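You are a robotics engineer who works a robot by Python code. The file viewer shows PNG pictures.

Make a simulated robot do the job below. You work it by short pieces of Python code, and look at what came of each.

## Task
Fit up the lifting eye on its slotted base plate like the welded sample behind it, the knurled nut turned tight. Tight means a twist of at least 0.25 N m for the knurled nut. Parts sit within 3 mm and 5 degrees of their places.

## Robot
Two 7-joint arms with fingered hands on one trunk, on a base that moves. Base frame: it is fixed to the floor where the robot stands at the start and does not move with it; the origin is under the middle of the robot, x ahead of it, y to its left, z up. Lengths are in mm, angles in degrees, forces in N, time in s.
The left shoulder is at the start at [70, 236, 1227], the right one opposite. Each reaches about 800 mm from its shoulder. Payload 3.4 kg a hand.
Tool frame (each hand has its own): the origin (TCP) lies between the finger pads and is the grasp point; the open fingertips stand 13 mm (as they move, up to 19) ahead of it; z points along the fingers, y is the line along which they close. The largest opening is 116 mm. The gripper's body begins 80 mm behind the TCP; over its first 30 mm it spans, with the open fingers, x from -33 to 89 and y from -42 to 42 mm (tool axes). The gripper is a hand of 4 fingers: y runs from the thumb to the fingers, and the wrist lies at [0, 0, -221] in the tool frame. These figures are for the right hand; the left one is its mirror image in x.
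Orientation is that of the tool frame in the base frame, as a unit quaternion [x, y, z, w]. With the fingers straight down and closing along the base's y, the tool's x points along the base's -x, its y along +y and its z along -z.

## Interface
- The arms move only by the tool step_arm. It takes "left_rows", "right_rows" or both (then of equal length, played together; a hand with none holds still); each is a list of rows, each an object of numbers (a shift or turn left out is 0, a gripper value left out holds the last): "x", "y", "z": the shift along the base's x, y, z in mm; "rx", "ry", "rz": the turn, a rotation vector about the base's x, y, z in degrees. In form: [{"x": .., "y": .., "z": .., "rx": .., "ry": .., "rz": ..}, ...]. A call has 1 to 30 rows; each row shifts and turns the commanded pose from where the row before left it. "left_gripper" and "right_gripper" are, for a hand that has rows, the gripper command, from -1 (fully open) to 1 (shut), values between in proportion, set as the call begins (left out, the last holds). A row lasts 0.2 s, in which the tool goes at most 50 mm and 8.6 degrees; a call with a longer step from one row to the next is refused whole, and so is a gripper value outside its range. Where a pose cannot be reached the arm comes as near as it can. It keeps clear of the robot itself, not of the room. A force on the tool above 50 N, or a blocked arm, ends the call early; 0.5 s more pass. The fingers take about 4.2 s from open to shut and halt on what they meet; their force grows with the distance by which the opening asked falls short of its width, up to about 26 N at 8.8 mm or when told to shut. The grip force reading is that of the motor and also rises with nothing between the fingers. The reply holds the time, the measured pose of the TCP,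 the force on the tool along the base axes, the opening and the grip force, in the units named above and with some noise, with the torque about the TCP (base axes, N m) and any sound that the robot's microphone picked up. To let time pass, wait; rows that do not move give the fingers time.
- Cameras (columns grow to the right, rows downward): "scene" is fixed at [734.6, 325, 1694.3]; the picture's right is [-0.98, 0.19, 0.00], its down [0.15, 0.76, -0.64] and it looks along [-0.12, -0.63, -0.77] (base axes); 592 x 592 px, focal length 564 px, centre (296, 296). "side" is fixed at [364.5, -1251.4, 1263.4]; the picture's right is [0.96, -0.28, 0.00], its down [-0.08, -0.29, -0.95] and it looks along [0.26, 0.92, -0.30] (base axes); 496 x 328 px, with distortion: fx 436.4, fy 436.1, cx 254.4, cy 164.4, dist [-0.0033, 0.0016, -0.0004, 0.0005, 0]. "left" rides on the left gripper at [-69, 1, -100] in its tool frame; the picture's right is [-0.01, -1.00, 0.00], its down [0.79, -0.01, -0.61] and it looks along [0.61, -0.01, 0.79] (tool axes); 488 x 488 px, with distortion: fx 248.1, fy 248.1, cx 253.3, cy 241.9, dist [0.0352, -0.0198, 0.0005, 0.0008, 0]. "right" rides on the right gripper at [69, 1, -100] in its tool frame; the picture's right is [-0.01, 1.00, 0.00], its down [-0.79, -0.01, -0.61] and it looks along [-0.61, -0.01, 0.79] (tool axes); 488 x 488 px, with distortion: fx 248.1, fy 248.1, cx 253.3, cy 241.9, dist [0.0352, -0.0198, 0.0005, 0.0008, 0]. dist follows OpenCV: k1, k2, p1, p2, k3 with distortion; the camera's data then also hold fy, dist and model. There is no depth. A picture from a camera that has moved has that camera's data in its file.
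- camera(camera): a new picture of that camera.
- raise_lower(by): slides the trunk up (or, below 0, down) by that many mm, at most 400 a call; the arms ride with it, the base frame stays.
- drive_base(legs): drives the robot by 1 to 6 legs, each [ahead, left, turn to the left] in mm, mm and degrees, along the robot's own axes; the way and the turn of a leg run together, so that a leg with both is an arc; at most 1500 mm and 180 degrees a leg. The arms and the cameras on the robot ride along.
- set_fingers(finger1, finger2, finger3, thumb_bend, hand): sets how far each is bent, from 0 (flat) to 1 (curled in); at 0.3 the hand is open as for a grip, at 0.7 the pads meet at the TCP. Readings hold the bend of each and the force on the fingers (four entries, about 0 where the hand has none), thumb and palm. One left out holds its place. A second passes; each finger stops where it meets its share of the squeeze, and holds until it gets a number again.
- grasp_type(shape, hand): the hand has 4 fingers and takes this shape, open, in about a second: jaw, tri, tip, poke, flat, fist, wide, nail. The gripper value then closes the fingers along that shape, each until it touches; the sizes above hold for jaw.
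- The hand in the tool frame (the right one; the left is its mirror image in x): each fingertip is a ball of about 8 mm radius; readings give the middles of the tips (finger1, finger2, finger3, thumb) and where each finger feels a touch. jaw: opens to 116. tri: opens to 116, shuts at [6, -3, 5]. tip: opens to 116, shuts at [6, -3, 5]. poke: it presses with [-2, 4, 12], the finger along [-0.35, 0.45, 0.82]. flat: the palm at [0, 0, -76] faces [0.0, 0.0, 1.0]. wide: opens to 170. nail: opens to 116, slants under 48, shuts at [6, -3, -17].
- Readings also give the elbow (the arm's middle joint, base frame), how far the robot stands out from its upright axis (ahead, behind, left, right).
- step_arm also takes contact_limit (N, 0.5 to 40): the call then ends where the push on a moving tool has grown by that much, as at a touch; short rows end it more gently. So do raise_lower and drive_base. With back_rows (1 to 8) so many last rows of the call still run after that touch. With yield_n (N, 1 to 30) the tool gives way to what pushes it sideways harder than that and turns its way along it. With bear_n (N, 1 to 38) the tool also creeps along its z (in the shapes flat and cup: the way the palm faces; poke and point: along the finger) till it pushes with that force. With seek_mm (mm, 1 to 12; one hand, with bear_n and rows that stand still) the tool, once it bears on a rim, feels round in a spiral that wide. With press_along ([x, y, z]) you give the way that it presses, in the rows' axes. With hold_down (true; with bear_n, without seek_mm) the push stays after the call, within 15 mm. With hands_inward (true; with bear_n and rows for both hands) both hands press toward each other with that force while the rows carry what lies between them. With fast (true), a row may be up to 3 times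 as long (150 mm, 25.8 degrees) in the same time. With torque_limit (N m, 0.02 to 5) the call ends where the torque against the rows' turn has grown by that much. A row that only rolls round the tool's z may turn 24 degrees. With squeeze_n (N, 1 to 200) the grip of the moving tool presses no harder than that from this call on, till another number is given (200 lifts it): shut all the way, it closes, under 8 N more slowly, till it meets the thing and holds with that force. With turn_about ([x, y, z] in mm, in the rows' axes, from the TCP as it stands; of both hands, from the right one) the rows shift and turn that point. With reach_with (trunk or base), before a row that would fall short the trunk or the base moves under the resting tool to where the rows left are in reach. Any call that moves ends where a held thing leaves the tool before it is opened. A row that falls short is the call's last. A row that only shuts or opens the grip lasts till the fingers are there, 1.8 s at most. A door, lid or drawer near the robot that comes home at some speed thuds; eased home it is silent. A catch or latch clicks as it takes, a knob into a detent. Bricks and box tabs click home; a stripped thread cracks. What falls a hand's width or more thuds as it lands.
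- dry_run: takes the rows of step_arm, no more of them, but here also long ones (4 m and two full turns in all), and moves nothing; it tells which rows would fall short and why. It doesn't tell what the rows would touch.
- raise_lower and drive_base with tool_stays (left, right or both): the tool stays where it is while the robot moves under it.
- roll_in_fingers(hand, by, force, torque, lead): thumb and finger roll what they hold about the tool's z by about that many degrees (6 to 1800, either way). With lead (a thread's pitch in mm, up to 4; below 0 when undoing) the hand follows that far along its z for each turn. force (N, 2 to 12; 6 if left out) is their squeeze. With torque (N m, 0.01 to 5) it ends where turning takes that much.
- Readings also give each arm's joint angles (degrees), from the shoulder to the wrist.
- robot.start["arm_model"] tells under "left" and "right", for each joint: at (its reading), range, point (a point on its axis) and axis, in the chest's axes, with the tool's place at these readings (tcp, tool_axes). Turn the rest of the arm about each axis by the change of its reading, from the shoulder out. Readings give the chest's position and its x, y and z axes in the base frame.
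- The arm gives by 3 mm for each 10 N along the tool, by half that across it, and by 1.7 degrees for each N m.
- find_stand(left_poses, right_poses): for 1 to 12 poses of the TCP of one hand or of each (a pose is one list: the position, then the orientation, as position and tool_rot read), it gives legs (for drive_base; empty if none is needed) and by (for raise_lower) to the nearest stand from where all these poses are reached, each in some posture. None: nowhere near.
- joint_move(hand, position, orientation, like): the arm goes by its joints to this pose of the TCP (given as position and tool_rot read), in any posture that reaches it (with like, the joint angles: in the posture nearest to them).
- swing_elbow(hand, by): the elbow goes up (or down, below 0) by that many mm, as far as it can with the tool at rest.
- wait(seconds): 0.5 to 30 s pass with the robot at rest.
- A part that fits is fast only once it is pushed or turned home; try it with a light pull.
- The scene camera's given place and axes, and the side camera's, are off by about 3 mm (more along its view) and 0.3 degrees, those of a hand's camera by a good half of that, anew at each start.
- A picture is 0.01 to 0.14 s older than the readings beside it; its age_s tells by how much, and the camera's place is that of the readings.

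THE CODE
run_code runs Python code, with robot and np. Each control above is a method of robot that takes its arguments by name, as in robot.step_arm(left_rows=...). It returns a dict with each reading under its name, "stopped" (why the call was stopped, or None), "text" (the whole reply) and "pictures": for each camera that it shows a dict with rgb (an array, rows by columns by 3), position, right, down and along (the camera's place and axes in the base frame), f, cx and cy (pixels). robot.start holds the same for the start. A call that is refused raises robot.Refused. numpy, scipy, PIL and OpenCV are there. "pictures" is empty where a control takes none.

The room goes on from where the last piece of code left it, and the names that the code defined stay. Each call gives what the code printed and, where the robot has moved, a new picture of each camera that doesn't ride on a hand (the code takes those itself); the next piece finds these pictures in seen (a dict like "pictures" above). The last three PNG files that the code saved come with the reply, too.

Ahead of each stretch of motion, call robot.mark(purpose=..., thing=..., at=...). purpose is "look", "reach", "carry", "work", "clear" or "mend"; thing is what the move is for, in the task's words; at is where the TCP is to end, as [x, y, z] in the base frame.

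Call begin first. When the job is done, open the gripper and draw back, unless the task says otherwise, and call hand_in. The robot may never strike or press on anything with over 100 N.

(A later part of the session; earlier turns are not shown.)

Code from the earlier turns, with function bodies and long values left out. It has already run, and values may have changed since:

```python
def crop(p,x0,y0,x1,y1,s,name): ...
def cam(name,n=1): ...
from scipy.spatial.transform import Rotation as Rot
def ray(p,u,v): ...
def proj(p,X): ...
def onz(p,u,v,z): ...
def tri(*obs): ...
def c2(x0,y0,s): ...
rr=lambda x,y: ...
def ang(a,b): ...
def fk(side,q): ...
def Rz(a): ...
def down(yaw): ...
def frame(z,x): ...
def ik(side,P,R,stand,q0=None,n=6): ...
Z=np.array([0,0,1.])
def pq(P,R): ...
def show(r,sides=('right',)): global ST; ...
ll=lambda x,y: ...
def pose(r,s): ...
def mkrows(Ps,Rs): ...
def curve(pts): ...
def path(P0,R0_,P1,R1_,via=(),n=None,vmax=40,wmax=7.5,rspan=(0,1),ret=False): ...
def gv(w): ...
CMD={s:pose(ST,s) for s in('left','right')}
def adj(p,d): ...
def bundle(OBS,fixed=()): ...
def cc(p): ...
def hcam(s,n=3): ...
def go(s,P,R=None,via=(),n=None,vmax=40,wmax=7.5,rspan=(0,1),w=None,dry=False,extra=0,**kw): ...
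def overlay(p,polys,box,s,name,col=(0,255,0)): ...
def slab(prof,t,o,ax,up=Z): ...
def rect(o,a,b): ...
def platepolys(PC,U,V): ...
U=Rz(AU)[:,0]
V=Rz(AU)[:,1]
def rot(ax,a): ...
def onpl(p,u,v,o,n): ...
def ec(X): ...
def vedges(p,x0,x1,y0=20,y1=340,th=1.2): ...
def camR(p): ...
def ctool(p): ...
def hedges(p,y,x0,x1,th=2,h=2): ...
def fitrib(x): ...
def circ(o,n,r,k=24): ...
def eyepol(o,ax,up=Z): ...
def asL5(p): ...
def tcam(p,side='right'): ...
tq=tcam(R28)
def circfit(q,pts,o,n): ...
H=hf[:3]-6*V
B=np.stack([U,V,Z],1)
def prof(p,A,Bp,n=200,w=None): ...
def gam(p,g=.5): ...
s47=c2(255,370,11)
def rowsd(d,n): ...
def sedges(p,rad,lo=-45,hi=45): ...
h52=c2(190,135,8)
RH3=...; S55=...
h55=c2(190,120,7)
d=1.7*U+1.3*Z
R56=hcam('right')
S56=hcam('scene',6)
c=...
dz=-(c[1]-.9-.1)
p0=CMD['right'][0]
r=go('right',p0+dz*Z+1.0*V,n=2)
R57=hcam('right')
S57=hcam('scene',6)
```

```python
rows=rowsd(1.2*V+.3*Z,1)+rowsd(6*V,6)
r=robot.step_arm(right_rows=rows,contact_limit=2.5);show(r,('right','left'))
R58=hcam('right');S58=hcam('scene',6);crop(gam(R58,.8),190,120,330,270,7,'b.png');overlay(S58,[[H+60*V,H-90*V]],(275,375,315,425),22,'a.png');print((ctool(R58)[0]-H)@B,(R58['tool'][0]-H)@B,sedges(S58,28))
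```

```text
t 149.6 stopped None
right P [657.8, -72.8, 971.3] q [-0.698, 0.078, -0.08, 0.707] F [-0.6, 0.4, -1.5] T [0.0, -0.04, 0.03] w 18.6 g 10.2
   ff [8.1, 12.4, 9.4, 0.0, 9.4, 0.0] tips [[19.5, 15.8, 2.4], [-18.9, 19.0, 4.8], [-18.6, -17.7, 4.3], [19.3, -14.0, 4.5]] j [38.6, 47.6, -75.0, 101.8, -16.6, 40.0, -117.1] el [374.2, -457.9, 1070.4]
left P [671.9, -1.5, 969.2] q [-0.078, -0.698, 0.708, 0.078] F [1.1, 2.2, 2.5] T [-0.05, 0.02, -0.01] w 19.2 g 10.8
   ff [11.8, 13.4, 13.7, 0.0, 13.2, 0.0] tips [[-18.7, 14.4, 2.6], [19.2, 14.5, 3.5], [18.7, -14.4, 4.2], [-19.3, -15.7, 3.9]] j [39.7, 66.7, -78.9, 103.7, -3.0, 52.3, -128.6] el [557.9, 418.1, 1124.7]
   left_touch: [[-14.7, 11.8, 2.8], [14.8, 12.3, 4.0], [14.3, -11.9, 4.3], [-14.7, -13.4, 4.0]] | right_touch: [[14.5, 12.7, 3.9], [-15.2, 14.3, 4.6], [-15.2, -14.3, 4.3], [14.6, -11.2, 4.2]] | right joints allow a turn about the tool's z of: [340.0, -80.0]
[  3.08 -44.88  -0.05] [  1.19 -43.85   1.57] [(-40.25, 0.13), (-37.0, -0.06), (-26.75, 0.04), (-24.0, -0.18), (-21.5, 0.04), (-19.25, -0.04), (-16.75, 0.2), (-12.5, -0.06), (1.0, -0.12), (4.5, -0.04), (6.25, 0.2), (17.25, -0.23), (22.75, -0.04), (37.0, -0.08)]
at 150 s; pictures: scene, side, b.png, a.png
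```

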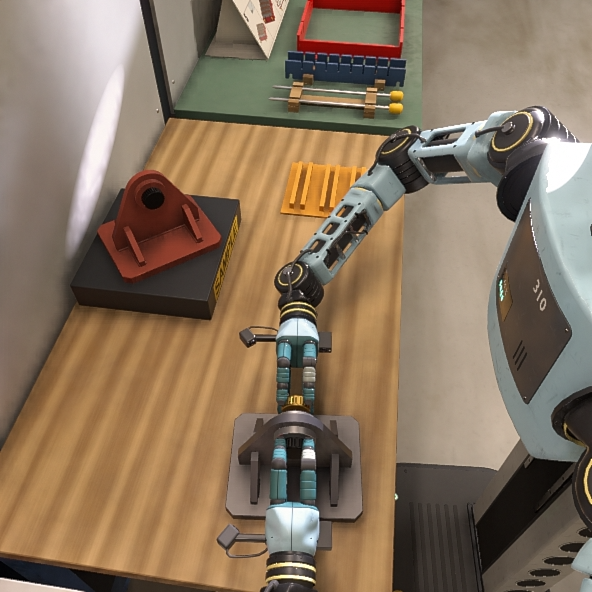

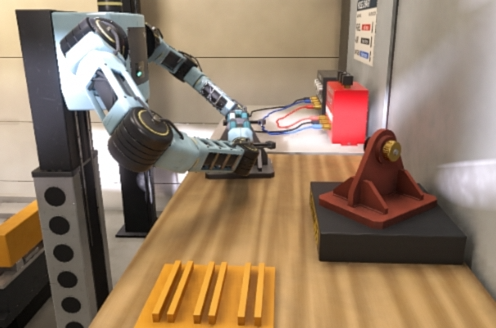

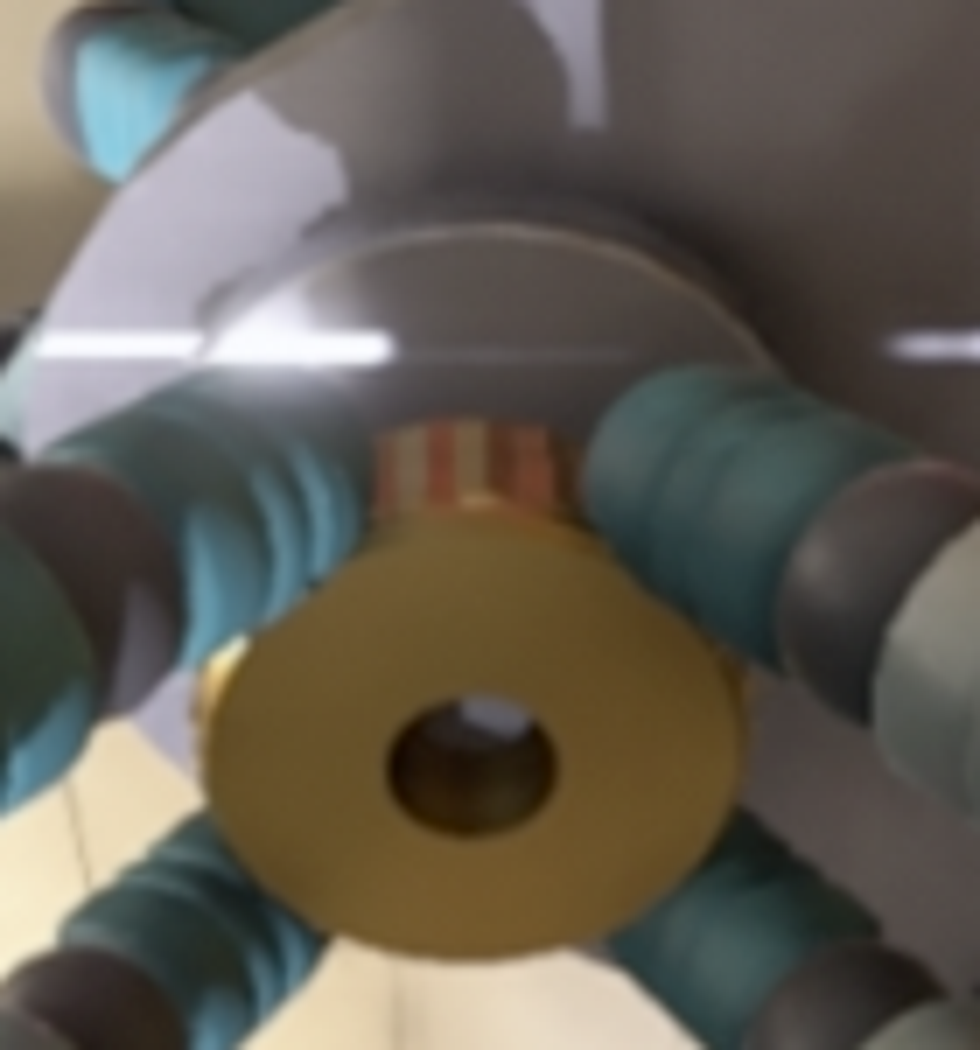

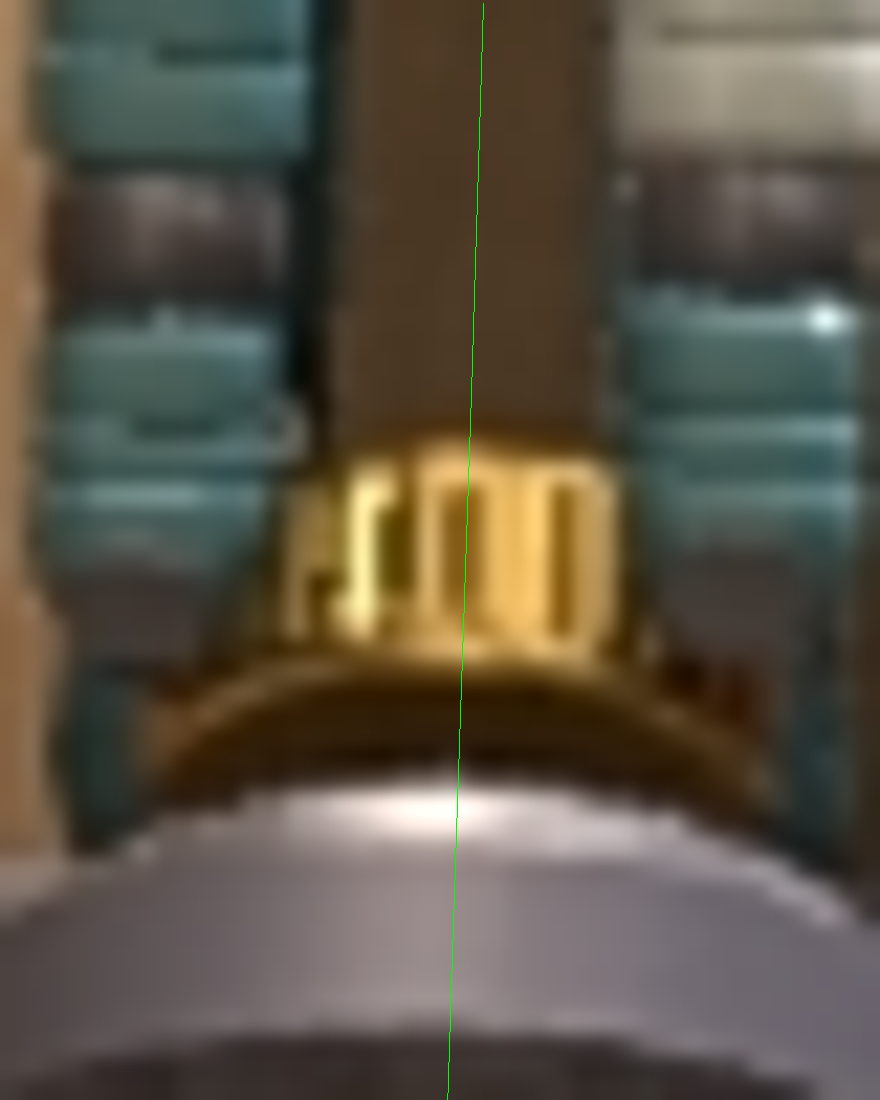

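```python
r=robot.step_arm(right_rows=rowsd(10*V,10),contact_limit=2.2);show(r,('right','left'))
def look():
    global Rn,Sn
    Rn=hcam('right');Sn=hcam('scene',6);crop(gam(Rn,.8),190,130,330,280,7,'b.png');overlay(Sn,[[H+60*V,H-90*V]],(270,380,320,460),14,'a.png');print((ctool(Rn)[0]-H)@B,(Rn['tool'][0]-H)@B,sedges(Sn,28))
look()
```

```text
t 152.0 stopped stopped in row 9 (right hand): the force on the tool changed by as much as was asked; the commanded pose now lies on the row's line, as far along as the tool got
right P [658.9, -67.9, 971.1] q [-0.699, 0.078, -0.08, 0.707] F [-0.3, 0.5, -3.0] T [-0.13, 0.0, 0.05] w 18.6 g 9.8
   ff [8.4, 13.3, 9.4, 0.0, 9.1, 0.1] tips [[19.5, 15.8, 2.4], [-19.6, 18.2, 5.6], [-18.6, -17.7, 4.3], [19.3, -14.0, 4.5]] j [38.9, 46.7, -75.3, 101.7, -17.2, 39.2, -116.7] el [375.8, -455.2, 1067.2]
left P [672.0, -1.6, 969.3] q [-0.078, -0.698, 0.708, 0.078] F [0.8, 2.5, 2.5] T [0.0, 0.01, -0.03] w 19.2 g 10.9
   ff [11.5, 13.0, 13.8, 0.0, 13.1, 0.0] tips [[-18.7, 14.4, 2.6], [19.2, 14.5, 3.5], [18.7, -14.4, 4.2], [-19.3, -15.7, 3.9]] j [39.7, 66.7, -78.9, 103.7, -3.1, 52.3, -128.5] el [557.9, 418.1, 1124.7]
   left_touch: [[-13.6, 12.7, 2.8], [15.0, 12.4, 5.1], [14.5, -12.3, 3.6], [-14.8, -13.2, 4.1]] | right_touch: [[14.8, 13.0, 4.2], [-14.8, 15.3, 5.0], [-15.5, -14.0, 3.6], [15.4, -10.7, 4.0]] | right joints allow a turn about the tool's z of: [340.0, -80.0] | stopped in row 9 (right hand): the force on the tool changed by as much as was asked; the commanded pose now lies on the row's line, as far along as the tool got
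[  0.99 -39.39   0.33] [  1.18 -38.83   1.37] [(-33.25, 0.22), (-30.5, -0.07), (-20.75, 0.06), (-17.75, -0.12), (-16.0, 0.18), (-12.5, -0.05), (1.0, -0.13), (4.5, -0.04), (6.25, 0.21), (17.25, -0.23), (19.5, 0.04), (35.0, 0.05), (37.0, -0.14), (38.5, 0.04)]
at 152 s; pictures: scene, side, b.png, a.png
```

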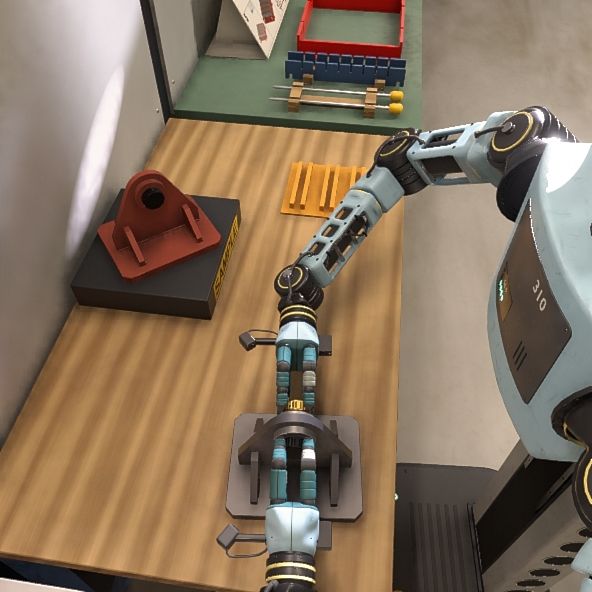

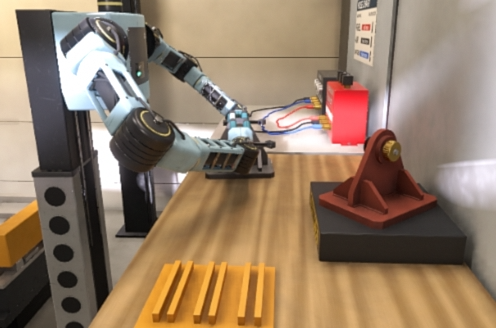

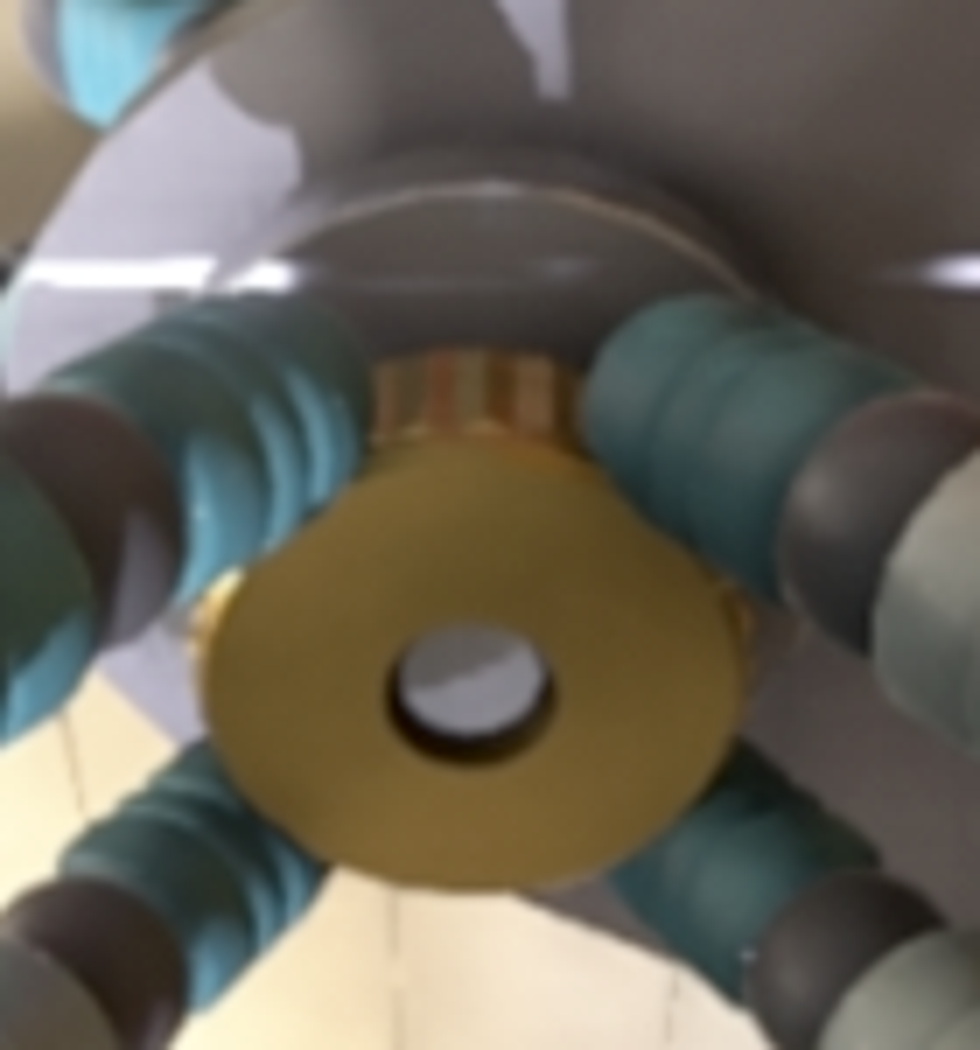

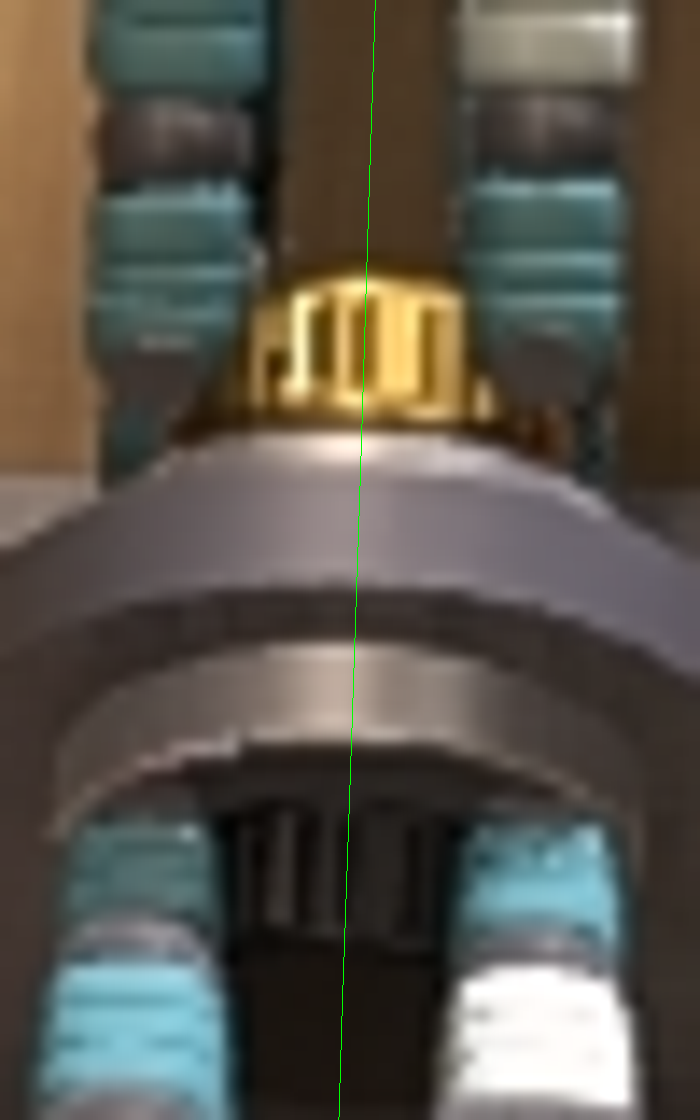

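```python
robot.mark(purpose='work',thing='knurled nut, turned on',at=(H-32*V).tolist())
R59=Rn
Rc=rot(Z,.3)@rot(U,-1.2)@RH3; AX=Rc[:,2]; print(AX@B)
def rollrow(a,adv=0.,lat=None):
    d=AX*adv+(0 if lat is None else lat); w=AX*a
    return dict(x=float(d[0]),y=float(d[1]),z=float(d[2]),rx=float(w[0]),ry=float(w[1]),rz=float(w[2]))
first=mkrows([np.zeros(3),0.9*AX],[RH3,rot(AX,6)@Rc])
angs=[12,18]+[20]*10+[16,8]
rows=first+[rollrow(a,a/360*2.0) for a in angs];print(6+sum(angs))
ta=(RH3@np.array([-1.4,0.2,8.])).tolist()
try:
    r=robot.step_arm(right_rows=rows,turn_about=ta,torque_limit=0.25);show(r,('right','left'));look()
except robot.Refused as e: print('refused',e)
```

```text
[-0.01  1.   -0.01]
260
t 155.7 stopped None
right P [656.9, -64.4, 972.9] q [0.515, 0.494, 0.582, -0.39] F [1.6, -2.7, -3.6] T [-0.1, -0.01, -0.08] w 18.8 g 9.8
   ff [8.2, 13.3, 11.8, 0.1, 7.7, 0.1] tips [[18.6, 14.7, 2.4], [-19.1, 18.1, 4.6], [-18.6, -17.7, 4.3], [20.0, -12.5, 3.1]] j [83.0, 40.2, -128.9, 103.3, 40.7, 43.2, 102.6] el [461.5, -457.3, 1181.3]
left P [672.1, -1.4, 969.5] q [-0.077, -0.698, 0.708, 0.078] F [-2.4, 2.4, -0.3] T [0.07, 0.0, -0.09] w 18.7 g 10.9
   ff [11.4, 13.4, 13.2, 0.1, 12.2, 0.0] tips [[-19.4, 14.7, 3.7], [19.2, 14.5, 3.5], [18.7, -14.4, 4.2], [-19.3, -15.7, 3.9]] j [39.7, 66.9, -78.9, 104.0, -3.1, 52.2, -128.4] el [555.8, 419.1, 1127.9]
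   left_touch: [[-13.3, 12.1, 3.7], [14.0, 13.0, 3.1], [14.1, -12.6, 3.4], [-13.7, -12.2, 4.5]] | right_touch: [[13.9, 11.6, 3.0], [-15.4, 14.3, 5.2], [-15.4, -13.8, 3.5], [14.9, -10.4, 4.1]] | right joints allow a turn about the tool's z of: [80.0, -350.0]
[  1.31 -36.89   3.92] [ -1.54 -35.86   3.17] [(-31.5, 0.17), (-29.25, -0.08), (-22.0, -0.04), (-19.25, 0.07), (-17.25, -0.09), (-15.75, 0.13), (-12.25, -0.07), (1.0, -0.11), (6.25, 0.2), (17.25, -0.23), (19.75, 0.04), (22.5, -0.05), (25.5, -0.05), (37.5, -0.08)]
at 156 s; pictures: scene, side, b.png, a.png
```

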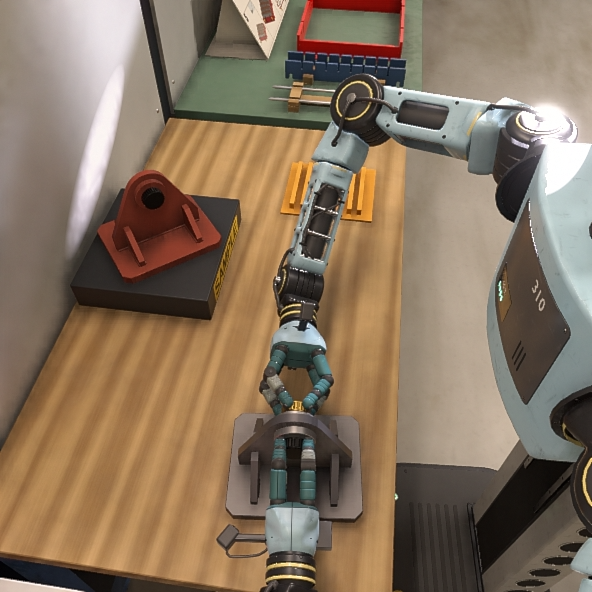

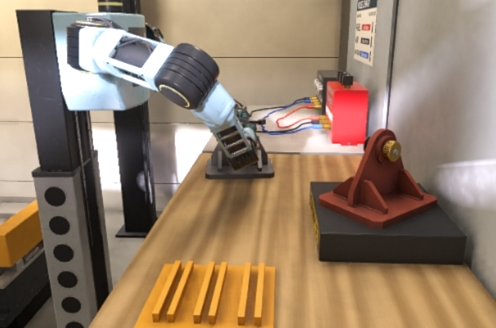

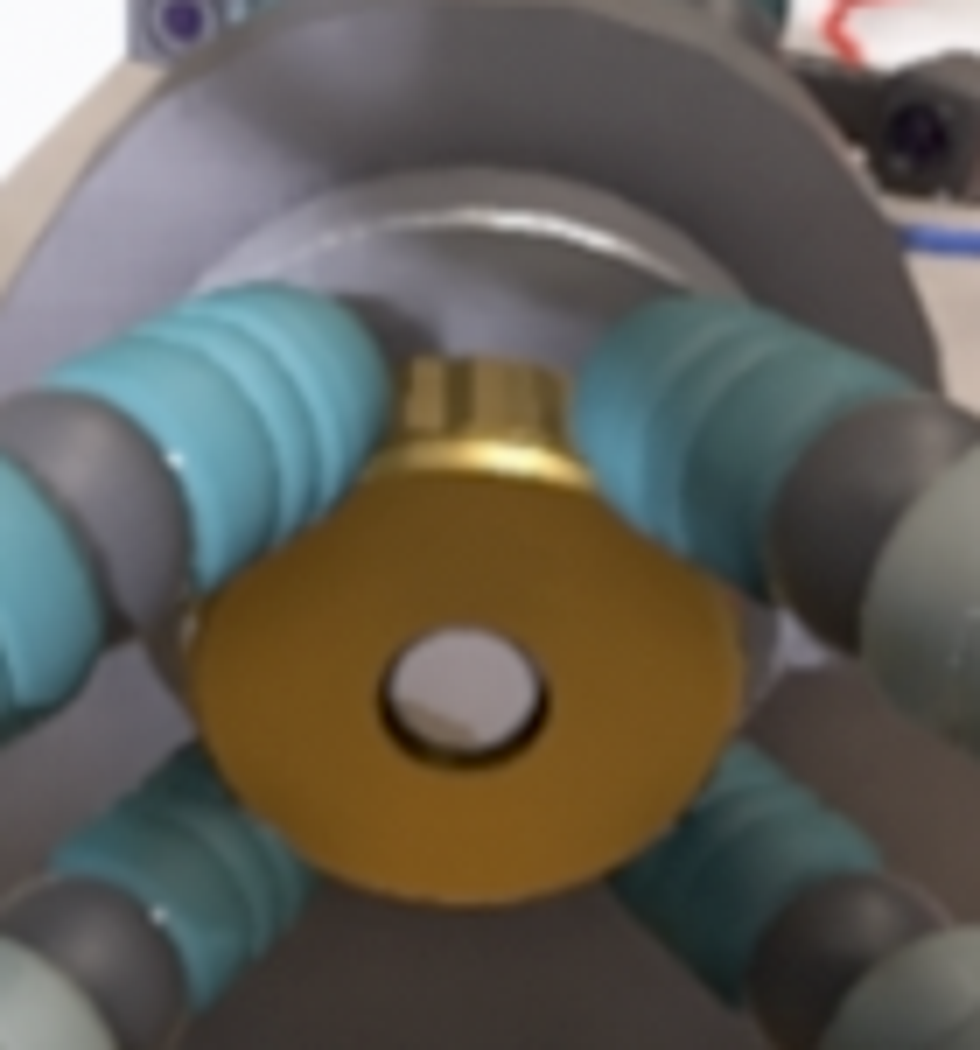

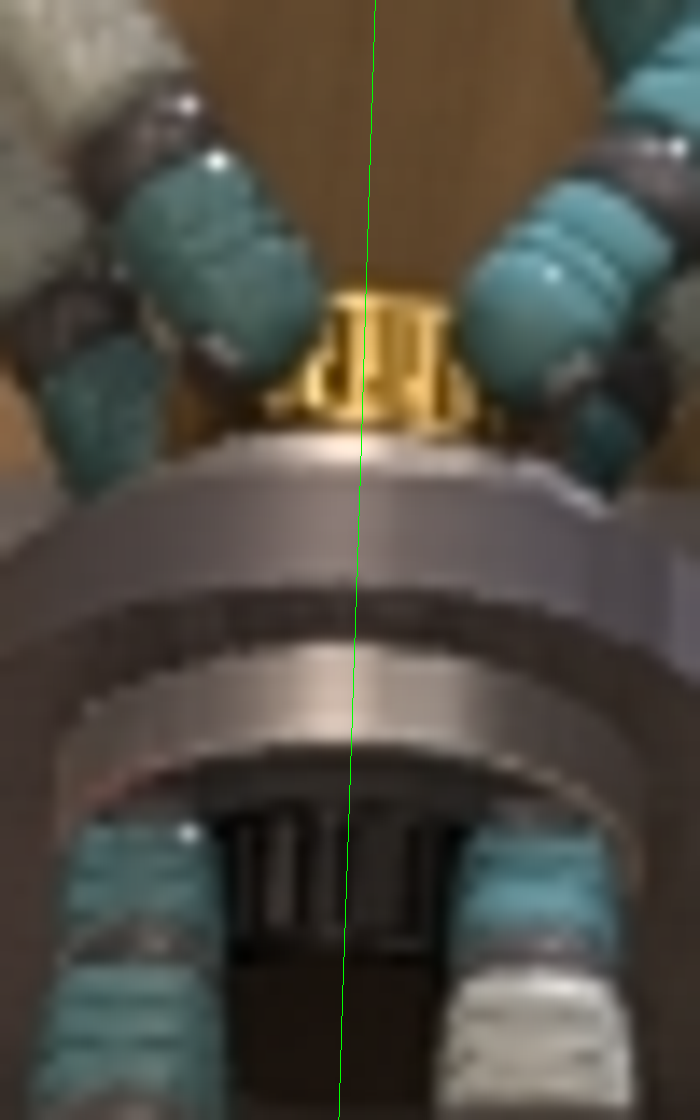

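```python
ROLL=260.
def profile(total,peak):
    n=int(np.ceil(abs(total)/peak))+1; v=np.ones(n); v[0]=v[-1]=.5; return list(v/v.sum()*total)
def nutoff(r):
    t=np.array(r['right_fingertips']); a=(t[0,1]-t[3,1])/2; b=(t[1,1]-t[2,1])/2
    return np.array([(a*a-b*b)/76,t[:,1].mean(),0])
def back(total,lat,adv=0.):
    global ROLL
    an=profile(-total,23.5)
    rows=[dict(x=0)]+[rollrow(a,adv/len(an),lat/len(an)) for a in an]
    r=robot.step_arm(right_rows=rows,right_gripper=gv(30));ROLL-=total;show(r);return r
def grip(sq=10):
    r=robot.step_arm(right_rows=[dict(x=0)],right_gripper=1,squeeze_n=sq);show(r,('right','left'));print('nut off',nutoff(r));return r
def fwd(total,off,pitch=1.9,lim=.25,peak=21):
    global ROLL
    Rnow=rot(AX,ROLL)@Rc
    r=robot.step_arm(right_rows=[rollrow(a,a/360*pitch) for a in profile(total,peak)],turn_about=(Rnow@(off+[0,0,8.])).tolist(),torque_limit=lim)
    show(r,('right','left'))
    if r['stopped']:
        Rm=pose(r,'right')[1]; e=np.degrees(Rot.from_matrix(Rm@Rnow.T).as_rotvec())@AX; ROLL+=(e+10)%360-10
    else: ROLL+=total
    print('ROLL',ROLL,'F',np.array(r['right_wrist_force'])@B,'T',np.array(r['right_ft_torque'])@B,'left F',np.array(r['left_wrist_force'])@B,'T',np.array(r['left_ft_torque'])@B);return r
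lat=rot(AX,ROLL)@Rc@np.array([-2.0,0,0])+.3*U-.3*Z;print(lat@B)
r=back(280,lat,-0.6)
look();crop(gam(Rn,.8),190,130,330,280,7,'c.png')
r=grip()
```

```text
[ 0.65 -0.02 -2.27]
t 159.8 stopped None
right P [657.0, -65.3, 971.6] q [0.709, 0.048, 0.194, -0.676] F [-1.1, -0.6, -0.8] T [-0.01, 0.02, 0.02] w 29.8 g 0.1
   ff [0.0, 0.0, 0.0, 0.1, 0.0, 0.0] tips [[18.7, 22.2, 5.8], [-19.0, 22.8, 4.9], [-19.1, -24.2, 5.1], [19.1, -22.5, 4.0]] j [31.2, 44.8, -65.0, 102.3, -30.3, 41.1, -126.4] el [364.4, -446.4, 1049.8]
   left_touch: [[-14.5, 12.3, 3.7], [15.6, 12.4, 5.2], [13.6, -12.0, 4.2], [-14.7, -11.7, 4.3]] | right joints allow a turn about the tool's z of: [360.0, -60.0]
[  1.13 -37.79   1.19] [ -1.25 -36.72   1.87] [(-40.75, -0.06), (-39.0, 0.08), (-37.0, -0.08), (-35.0, 0.04), (-31.5, 0.14), (-29.25, -0.05), (-19.0, 0.06), (-16.0, 0.13), (-12.5, -0.06), (1.0, -0.13), (4.5, -0.04), (6.25, 0.21), (17.25, -0.23), (19.5, 0.04), (24.25, -0.04), (35.0, 0.08), (37.0, -0.19), (38.25, 0.07)]
t 161.3 stopped None
right P [657.1, -64.8, 971.2] q [0.709, 0.047, 0.194, -0.677] F [0.6, 1.1, 0.0] T [-0.04, -0.06, -0.01] w 19.2 g 10.1
   ff [8.3, 9.4, 7.6, 0.0, 8.1, 0.0] tips [[18.1, 17.5, 4.7], [-19.0, 17.2, 4.4], [-19.5, -15.5, 4.1], [19.4, -16.0, 3.8]] j [31.1, 44.7, -65.0, 102.3, -30.3, 41.0, -126.3] el [364.4, -446.4, 1049.8]
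left P [672.0, -1.5, 969.6] q [-0.077, -0.698, 0.707, 0.078] F [-2.1, 0.7, -0.4] T [0.05, -0.01, -0.01] w 18.7 g 11.0
   ff [11.7, 13.8, 12.9, 0.0, 12.4, 0.0] tips [[-19.4, 14.7, 3.7], [19.2, 14.5, 3.5], [18.7, -14.4, 4.2], [-19.3, -15.7, 3.9]] j [39.8, 66.8, -78.9, 103.9, -3.1, 52.2, -128.3] el [557.4, 421.0, 1125.1]
   left_mean force: [-0.43, 1.12, 0.36] | left_touch: [[-14.5, 12.2, 3.5], [15.5, 11.8, 4.6], [14.0, -11.9, 3.9], [-14.4, -12.0, 4.1]] | right_mean force: [0.32, 0.46, 0.11] | right_touch: [[14.1, 13.6, 3.8], [-15.7, 11.7, 3.9], [-14.3, -12.3, 4.1], [15.8, -11.7, 4.6]] | right joints allow a turn about the tool's z of: [360.0, -60.0]
nut off [0.17 0.8  0.  ]
at 161 s; pictures: scene, side, b.png, a.png, c.png
```

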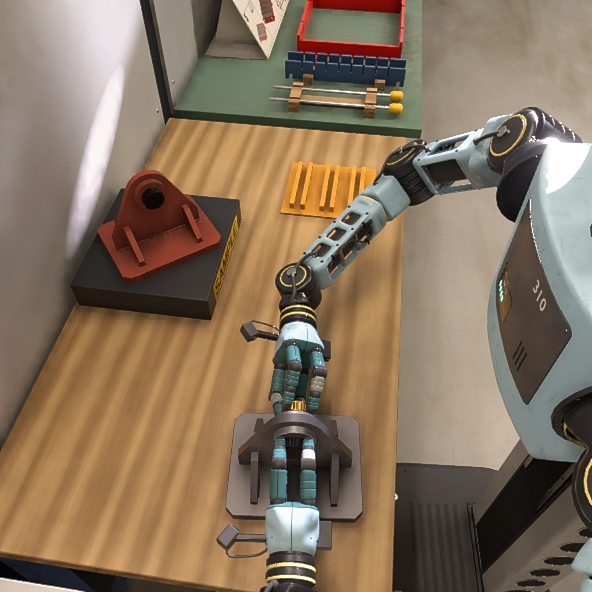

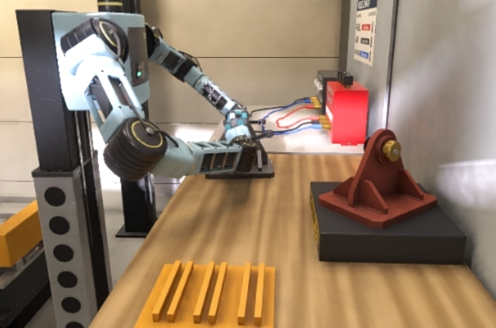

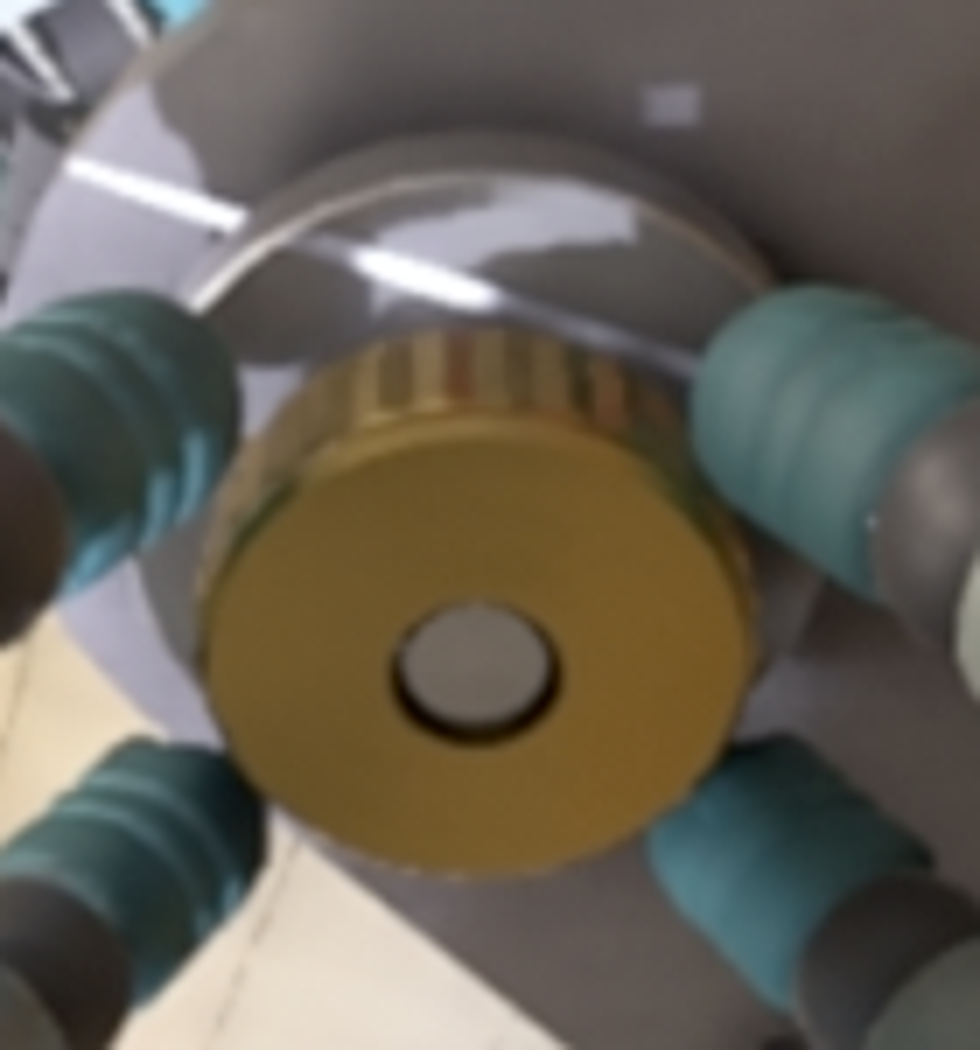

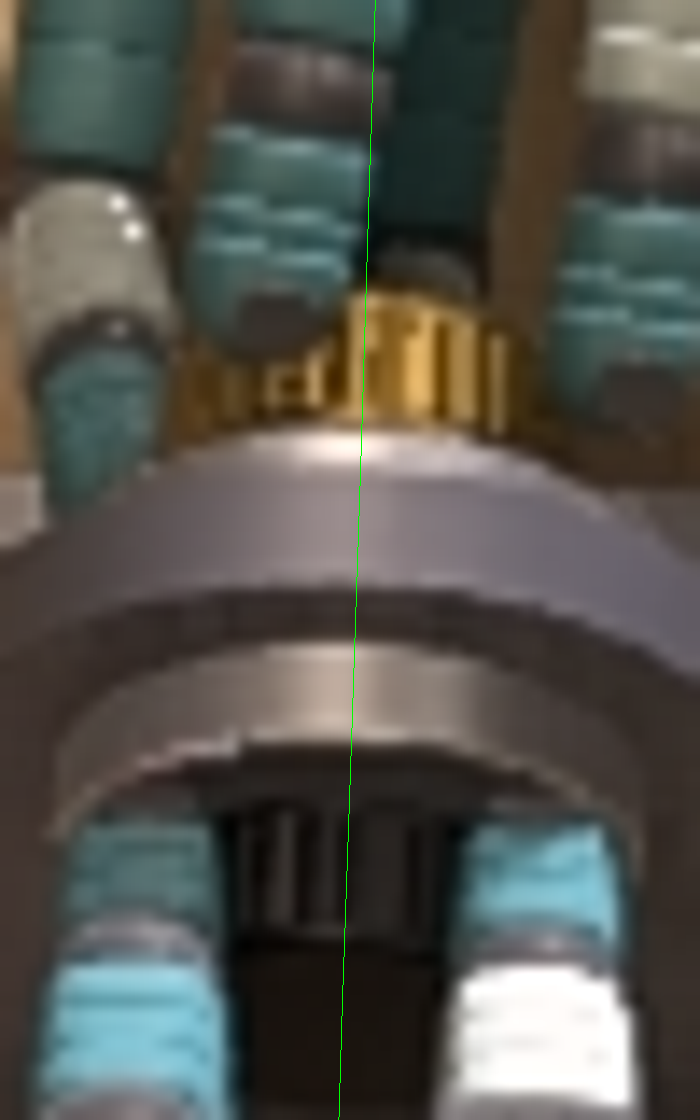

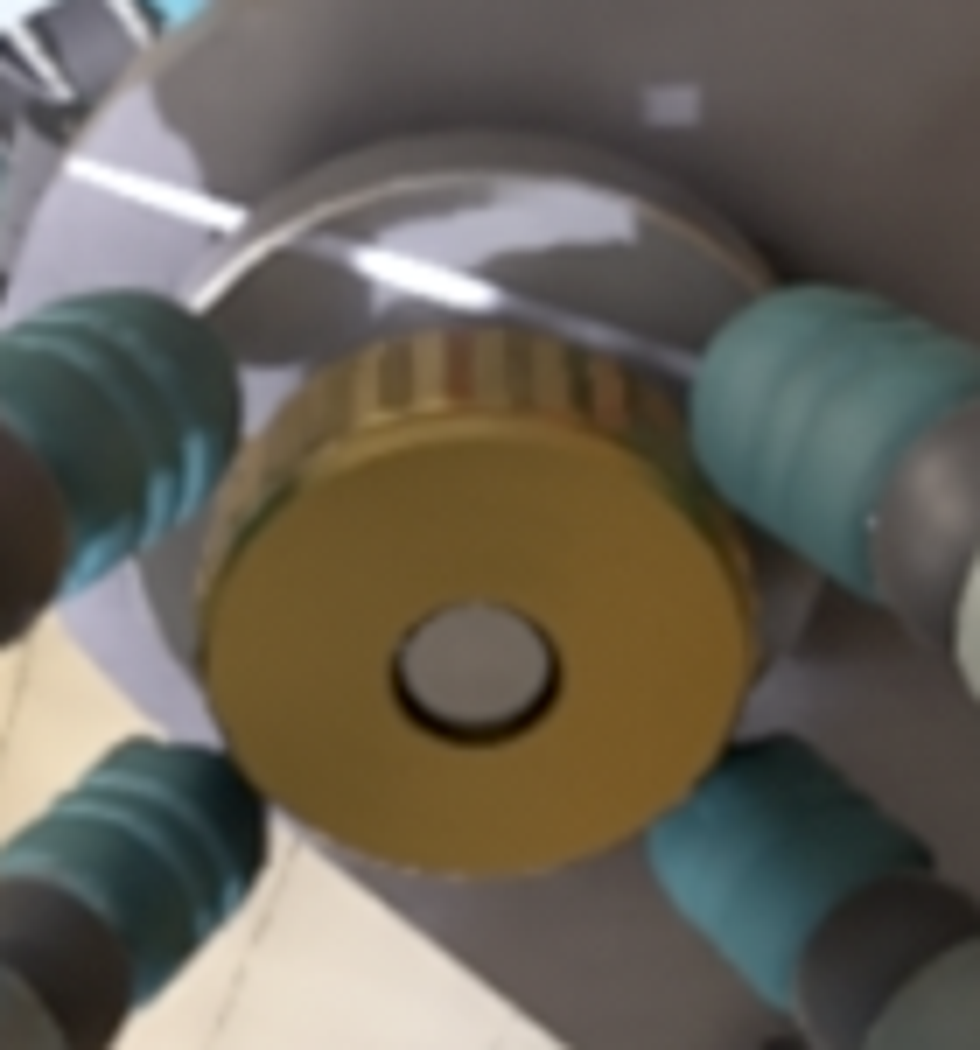

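```python
robot.mark(purpose="work",thing="knurled nut",at=[657.5,-63,971])
r=fwd(345,np.array([0.17,0.8,0]))
look()
```

```text
t 165.6 stopped None
right P [657.6, -63.7, 970.4] q [0.696, 0.136, 0.282, -0.646] F [1.8, -0.8, 0.3] T [-0.03, 0.01, -0.02] w 19.8 g 9.4
   ff [10.2, 9.7, 8.1, 0.0, 9.4, 0.0] tips [[18.1, 17.5, 4.7], [-18.9, 15.5, 3.3], [-19.5, -14.4, 3.8], [19.4, -16.0, 3.8]] j [85.8, 37.0, -133.8, 102.6, 47.0, 46.5, 163.4] el [476.6, -452.0, 1187.0]
left P [672.1, -1.7, 969.6] q [-0.077, -0.698, 0.707, 0.078] F [-1.0, 0.8, -0.3] T [0.06, 0.04, -0.03] w 18.8 g 11.2
   ff [11.6, 13.6, 13.0, 0.0, 12.6, 0.0] tips [[-18.7, 14.9, 2.6], [19.2, 14.5, 3.5], [18.7, -14.4, 4.2], [-19.3, -15.7, 3.9]] j [39.7, 66.8, -78.9, 103.9, -3.1, 52.2, -128.4] el [557.4, 421.0, 1125.1]
   left_touch: [[-13.8, 12.0, 3.9], [15.7, 12.0, 4.0], [14.0, -11.8, 3.7], [-14.8, -12.1, 4.1]] | right_touch: [[13.3, 14.5, 4.0], [-15.1, 12.1, 3.3], [-13.9, -11.9, 3.9], [15.7, -12.1, 4.3]] | right joints allow a turn about the tool's z of: [10.0, -360.0]
ROLL 325.0 F [ 1.93 -0.38  0.3 ] T [-0.03  0.   -0.02] left F [-1.15  0.56 -0.3 ] T [ 0.05  0.05 -0.03]
[  0.95 -35.03  -0.46] [ -1.02 -35.02   0.67] [(-44.0, 0.08), (-40.5, -0.04), (-35.75, 0.06), (-33.0, -0.07), (-31.0, 0.07), (-28.25, -0.06), (-23.25, 0.04), (-20.5, 0.04), (-16.75, 0.09), (-12.25, -0.07), (1.0, -0.11), (4.5, -0.04), (6.25, 0.21), (17.25, -0.23), (24.0, -0.05), (35.0, 0.08), (37.0, -0.2), (38.25, 0.08)]
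at 166 s; pictures: scene, side, b.png, a.png
```

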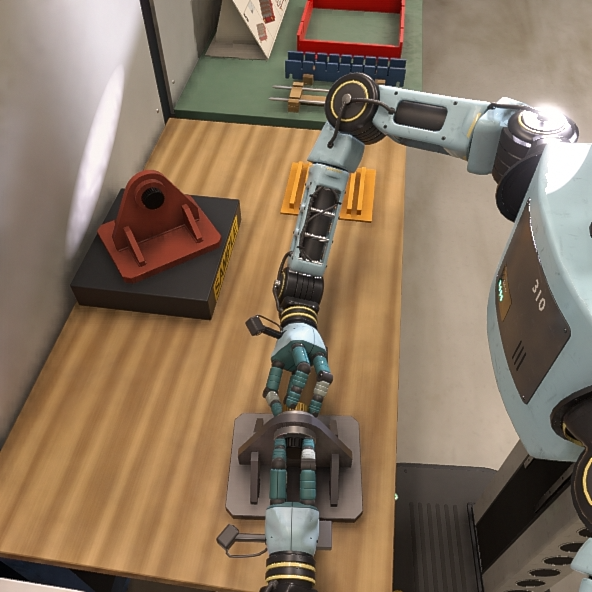

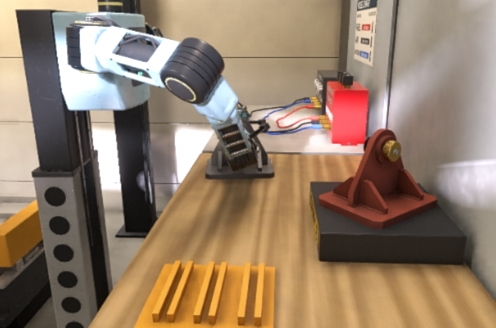

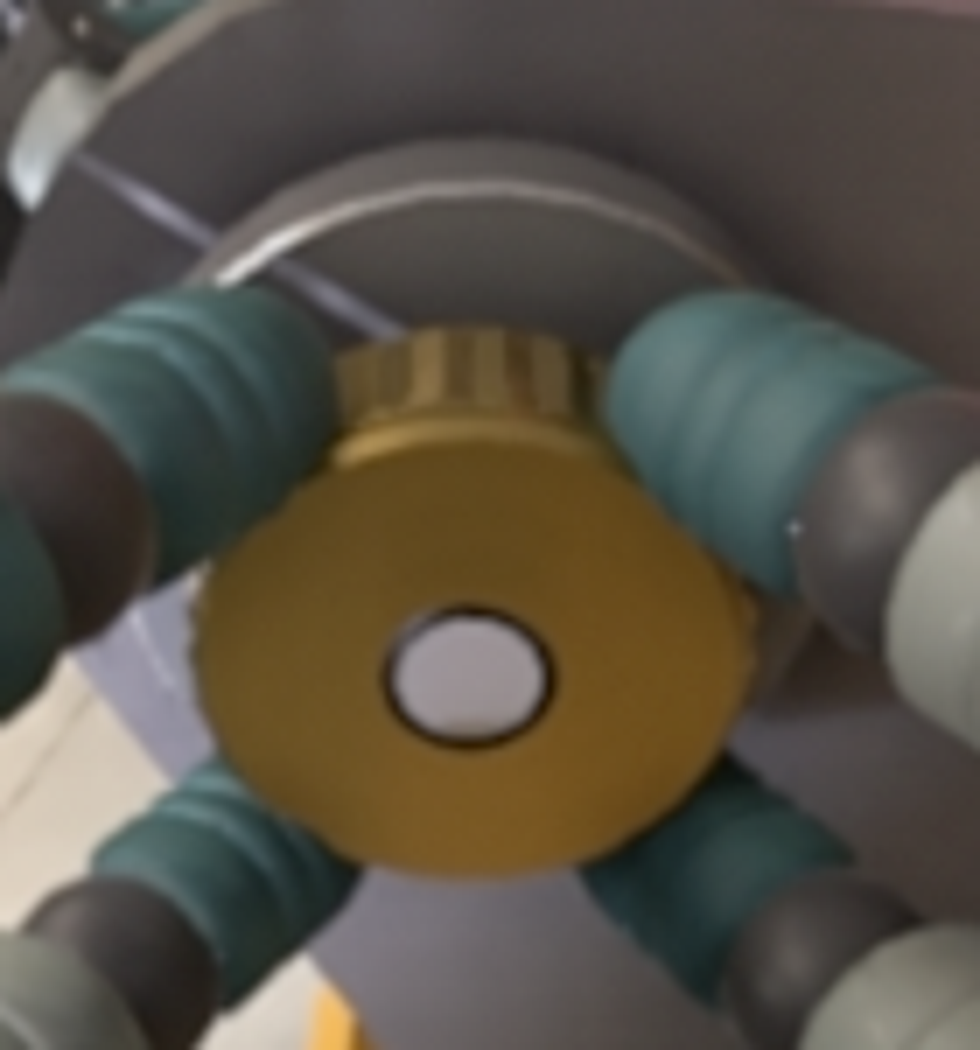

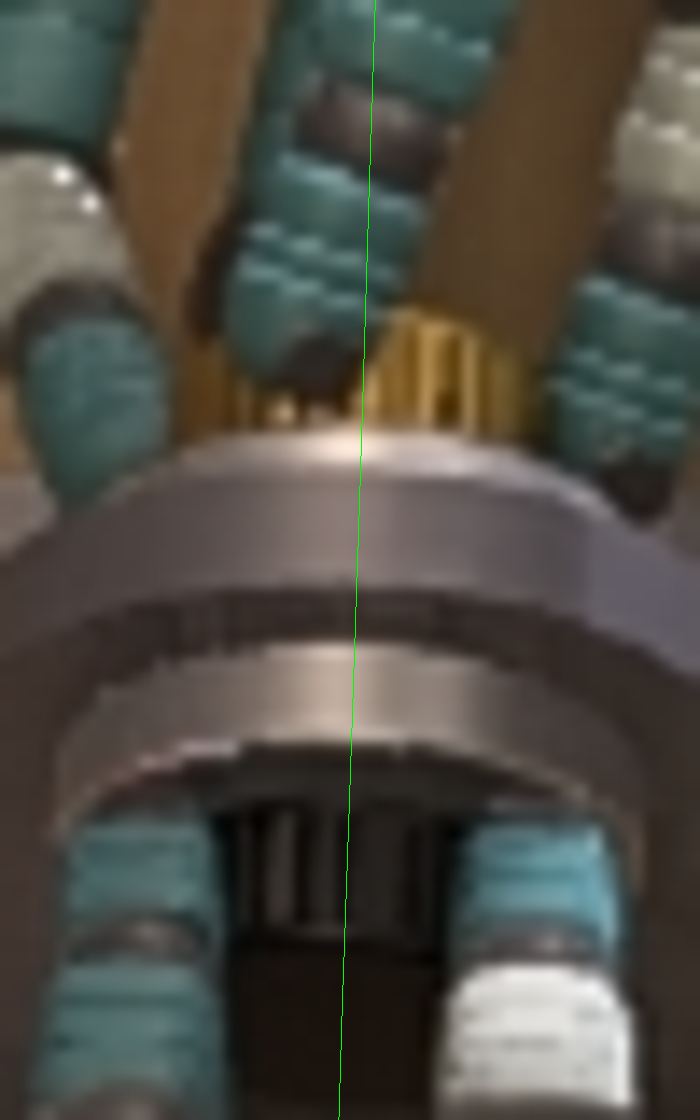

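```python
r=back(380,np.zeros(3))
r=grip(10)
off=nutoff(r)
look()
```

```text
t 170.7 stopped None
right P [658.3, -63.6, 971.3] q [0.662, 0.26, 0.389, -0.585] F [1.2, 0.7, 0.3] T [-0.03, 0.01, 0.01] w 29.5 g 0.1
   ff [0.1, 0.1, 0.1, 0.1, 0.1, 0.0] tips [[19.3, 24.0, 5.3], [-19.1, 23.4, 4.9], [-19.2, -23.8, 4.3], [17.6, -22.7, 4.4]] j [21.2, 40.0, -52.1, 102.4, -44.8, 45.6, -151.8] el [346.3, -423.4, 1023.5]
   left_touch: [[-13.7, 11.8, 3.5], [15.4, 12.0, 4.2], [14.3, -12.0, 4.8], [-15.1, -11.3, 4.0]] | right joints allow a turn about the tool's z of: [360.0, -30.0]
t 172.2 stopped None
right P [658.4, -63.1, 971.1] q [0.663, 0.258, 0.389, -0.585] F [0.2, 0.0, 0.2] T [0.04, 0.01, 0.05] w 20.7 g 6.9
   ff [7.5, 5.7, 4.9, 0.0, 7.0, 0.1] tips [[18.7, 18.9, 4.8], [-18.8, 17.5, 3.8], [-18.6, -17.2, 4.3], [19.4, -18.6, 3.8]] j [21.1, 39.9, -52.1, 102.4, -44.8, 45.5, -151.8] el [346.3, -423.4, 1023.5]
left P [672.0, -1.4, 969.6] q [-0.078, -0.698, 0.707, 0.078] F [-0.3, 0.2, 0.7] T [0.05, 0.0, -0.08] w 18.7 g 11.0
   ff [11.8, 15.1, 13.3, 0.0, 12.6, 0.1] tips [[-18.7, 14.9, 2.6], [19.2, 14.5, 3.5], [18.7, -14.4, 4.2], [-19.3, -15.7, 3.9]] j [39.8, 66.8, -78.9, 103.8, -3.2, 52.2, -128.3] el [557.4, 421.0, 1125.1]
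   left_mean force: [-0.55, 1.18, 0.09] | left_touch: [[-14.3, 12.0, 3.4], [14.9, 11.3, 5.1], [14.7, -12.3, 3.7], [-15.4, -12.2, 4.2]] | right_mean force: [0.07, 0.08, -0.1] | right_touch: [[15.2, 14.9, 5.4], [-14.4, 14.0, 4.1], [-13.8, -13.3, 4.2], [14.8, -13.9, 3.5]] | right joints allow a turn about the tool's z of: [360.0, -30.0]
nut off [0.66 0.15 0.  ]
[  1.78 -35.23  -0.38] [ -0.37 -34.26   1.37] [(-39.25, 0.08), (-37.25, -0.05), (-35.75, 0.08), (-20.5, 0.09), (-16.25, 0.06), (-12.25, -0.06), (1.0, -0.12), (4.5, -0.04), (6.25, 0.2), (17.25, -0.22), (24.0, -0.05), (35.0, 0.08), (37.0, -0.19), (38.25, 0.07)]
at 172 s; pictures: scene, side, b.png, a.png
```

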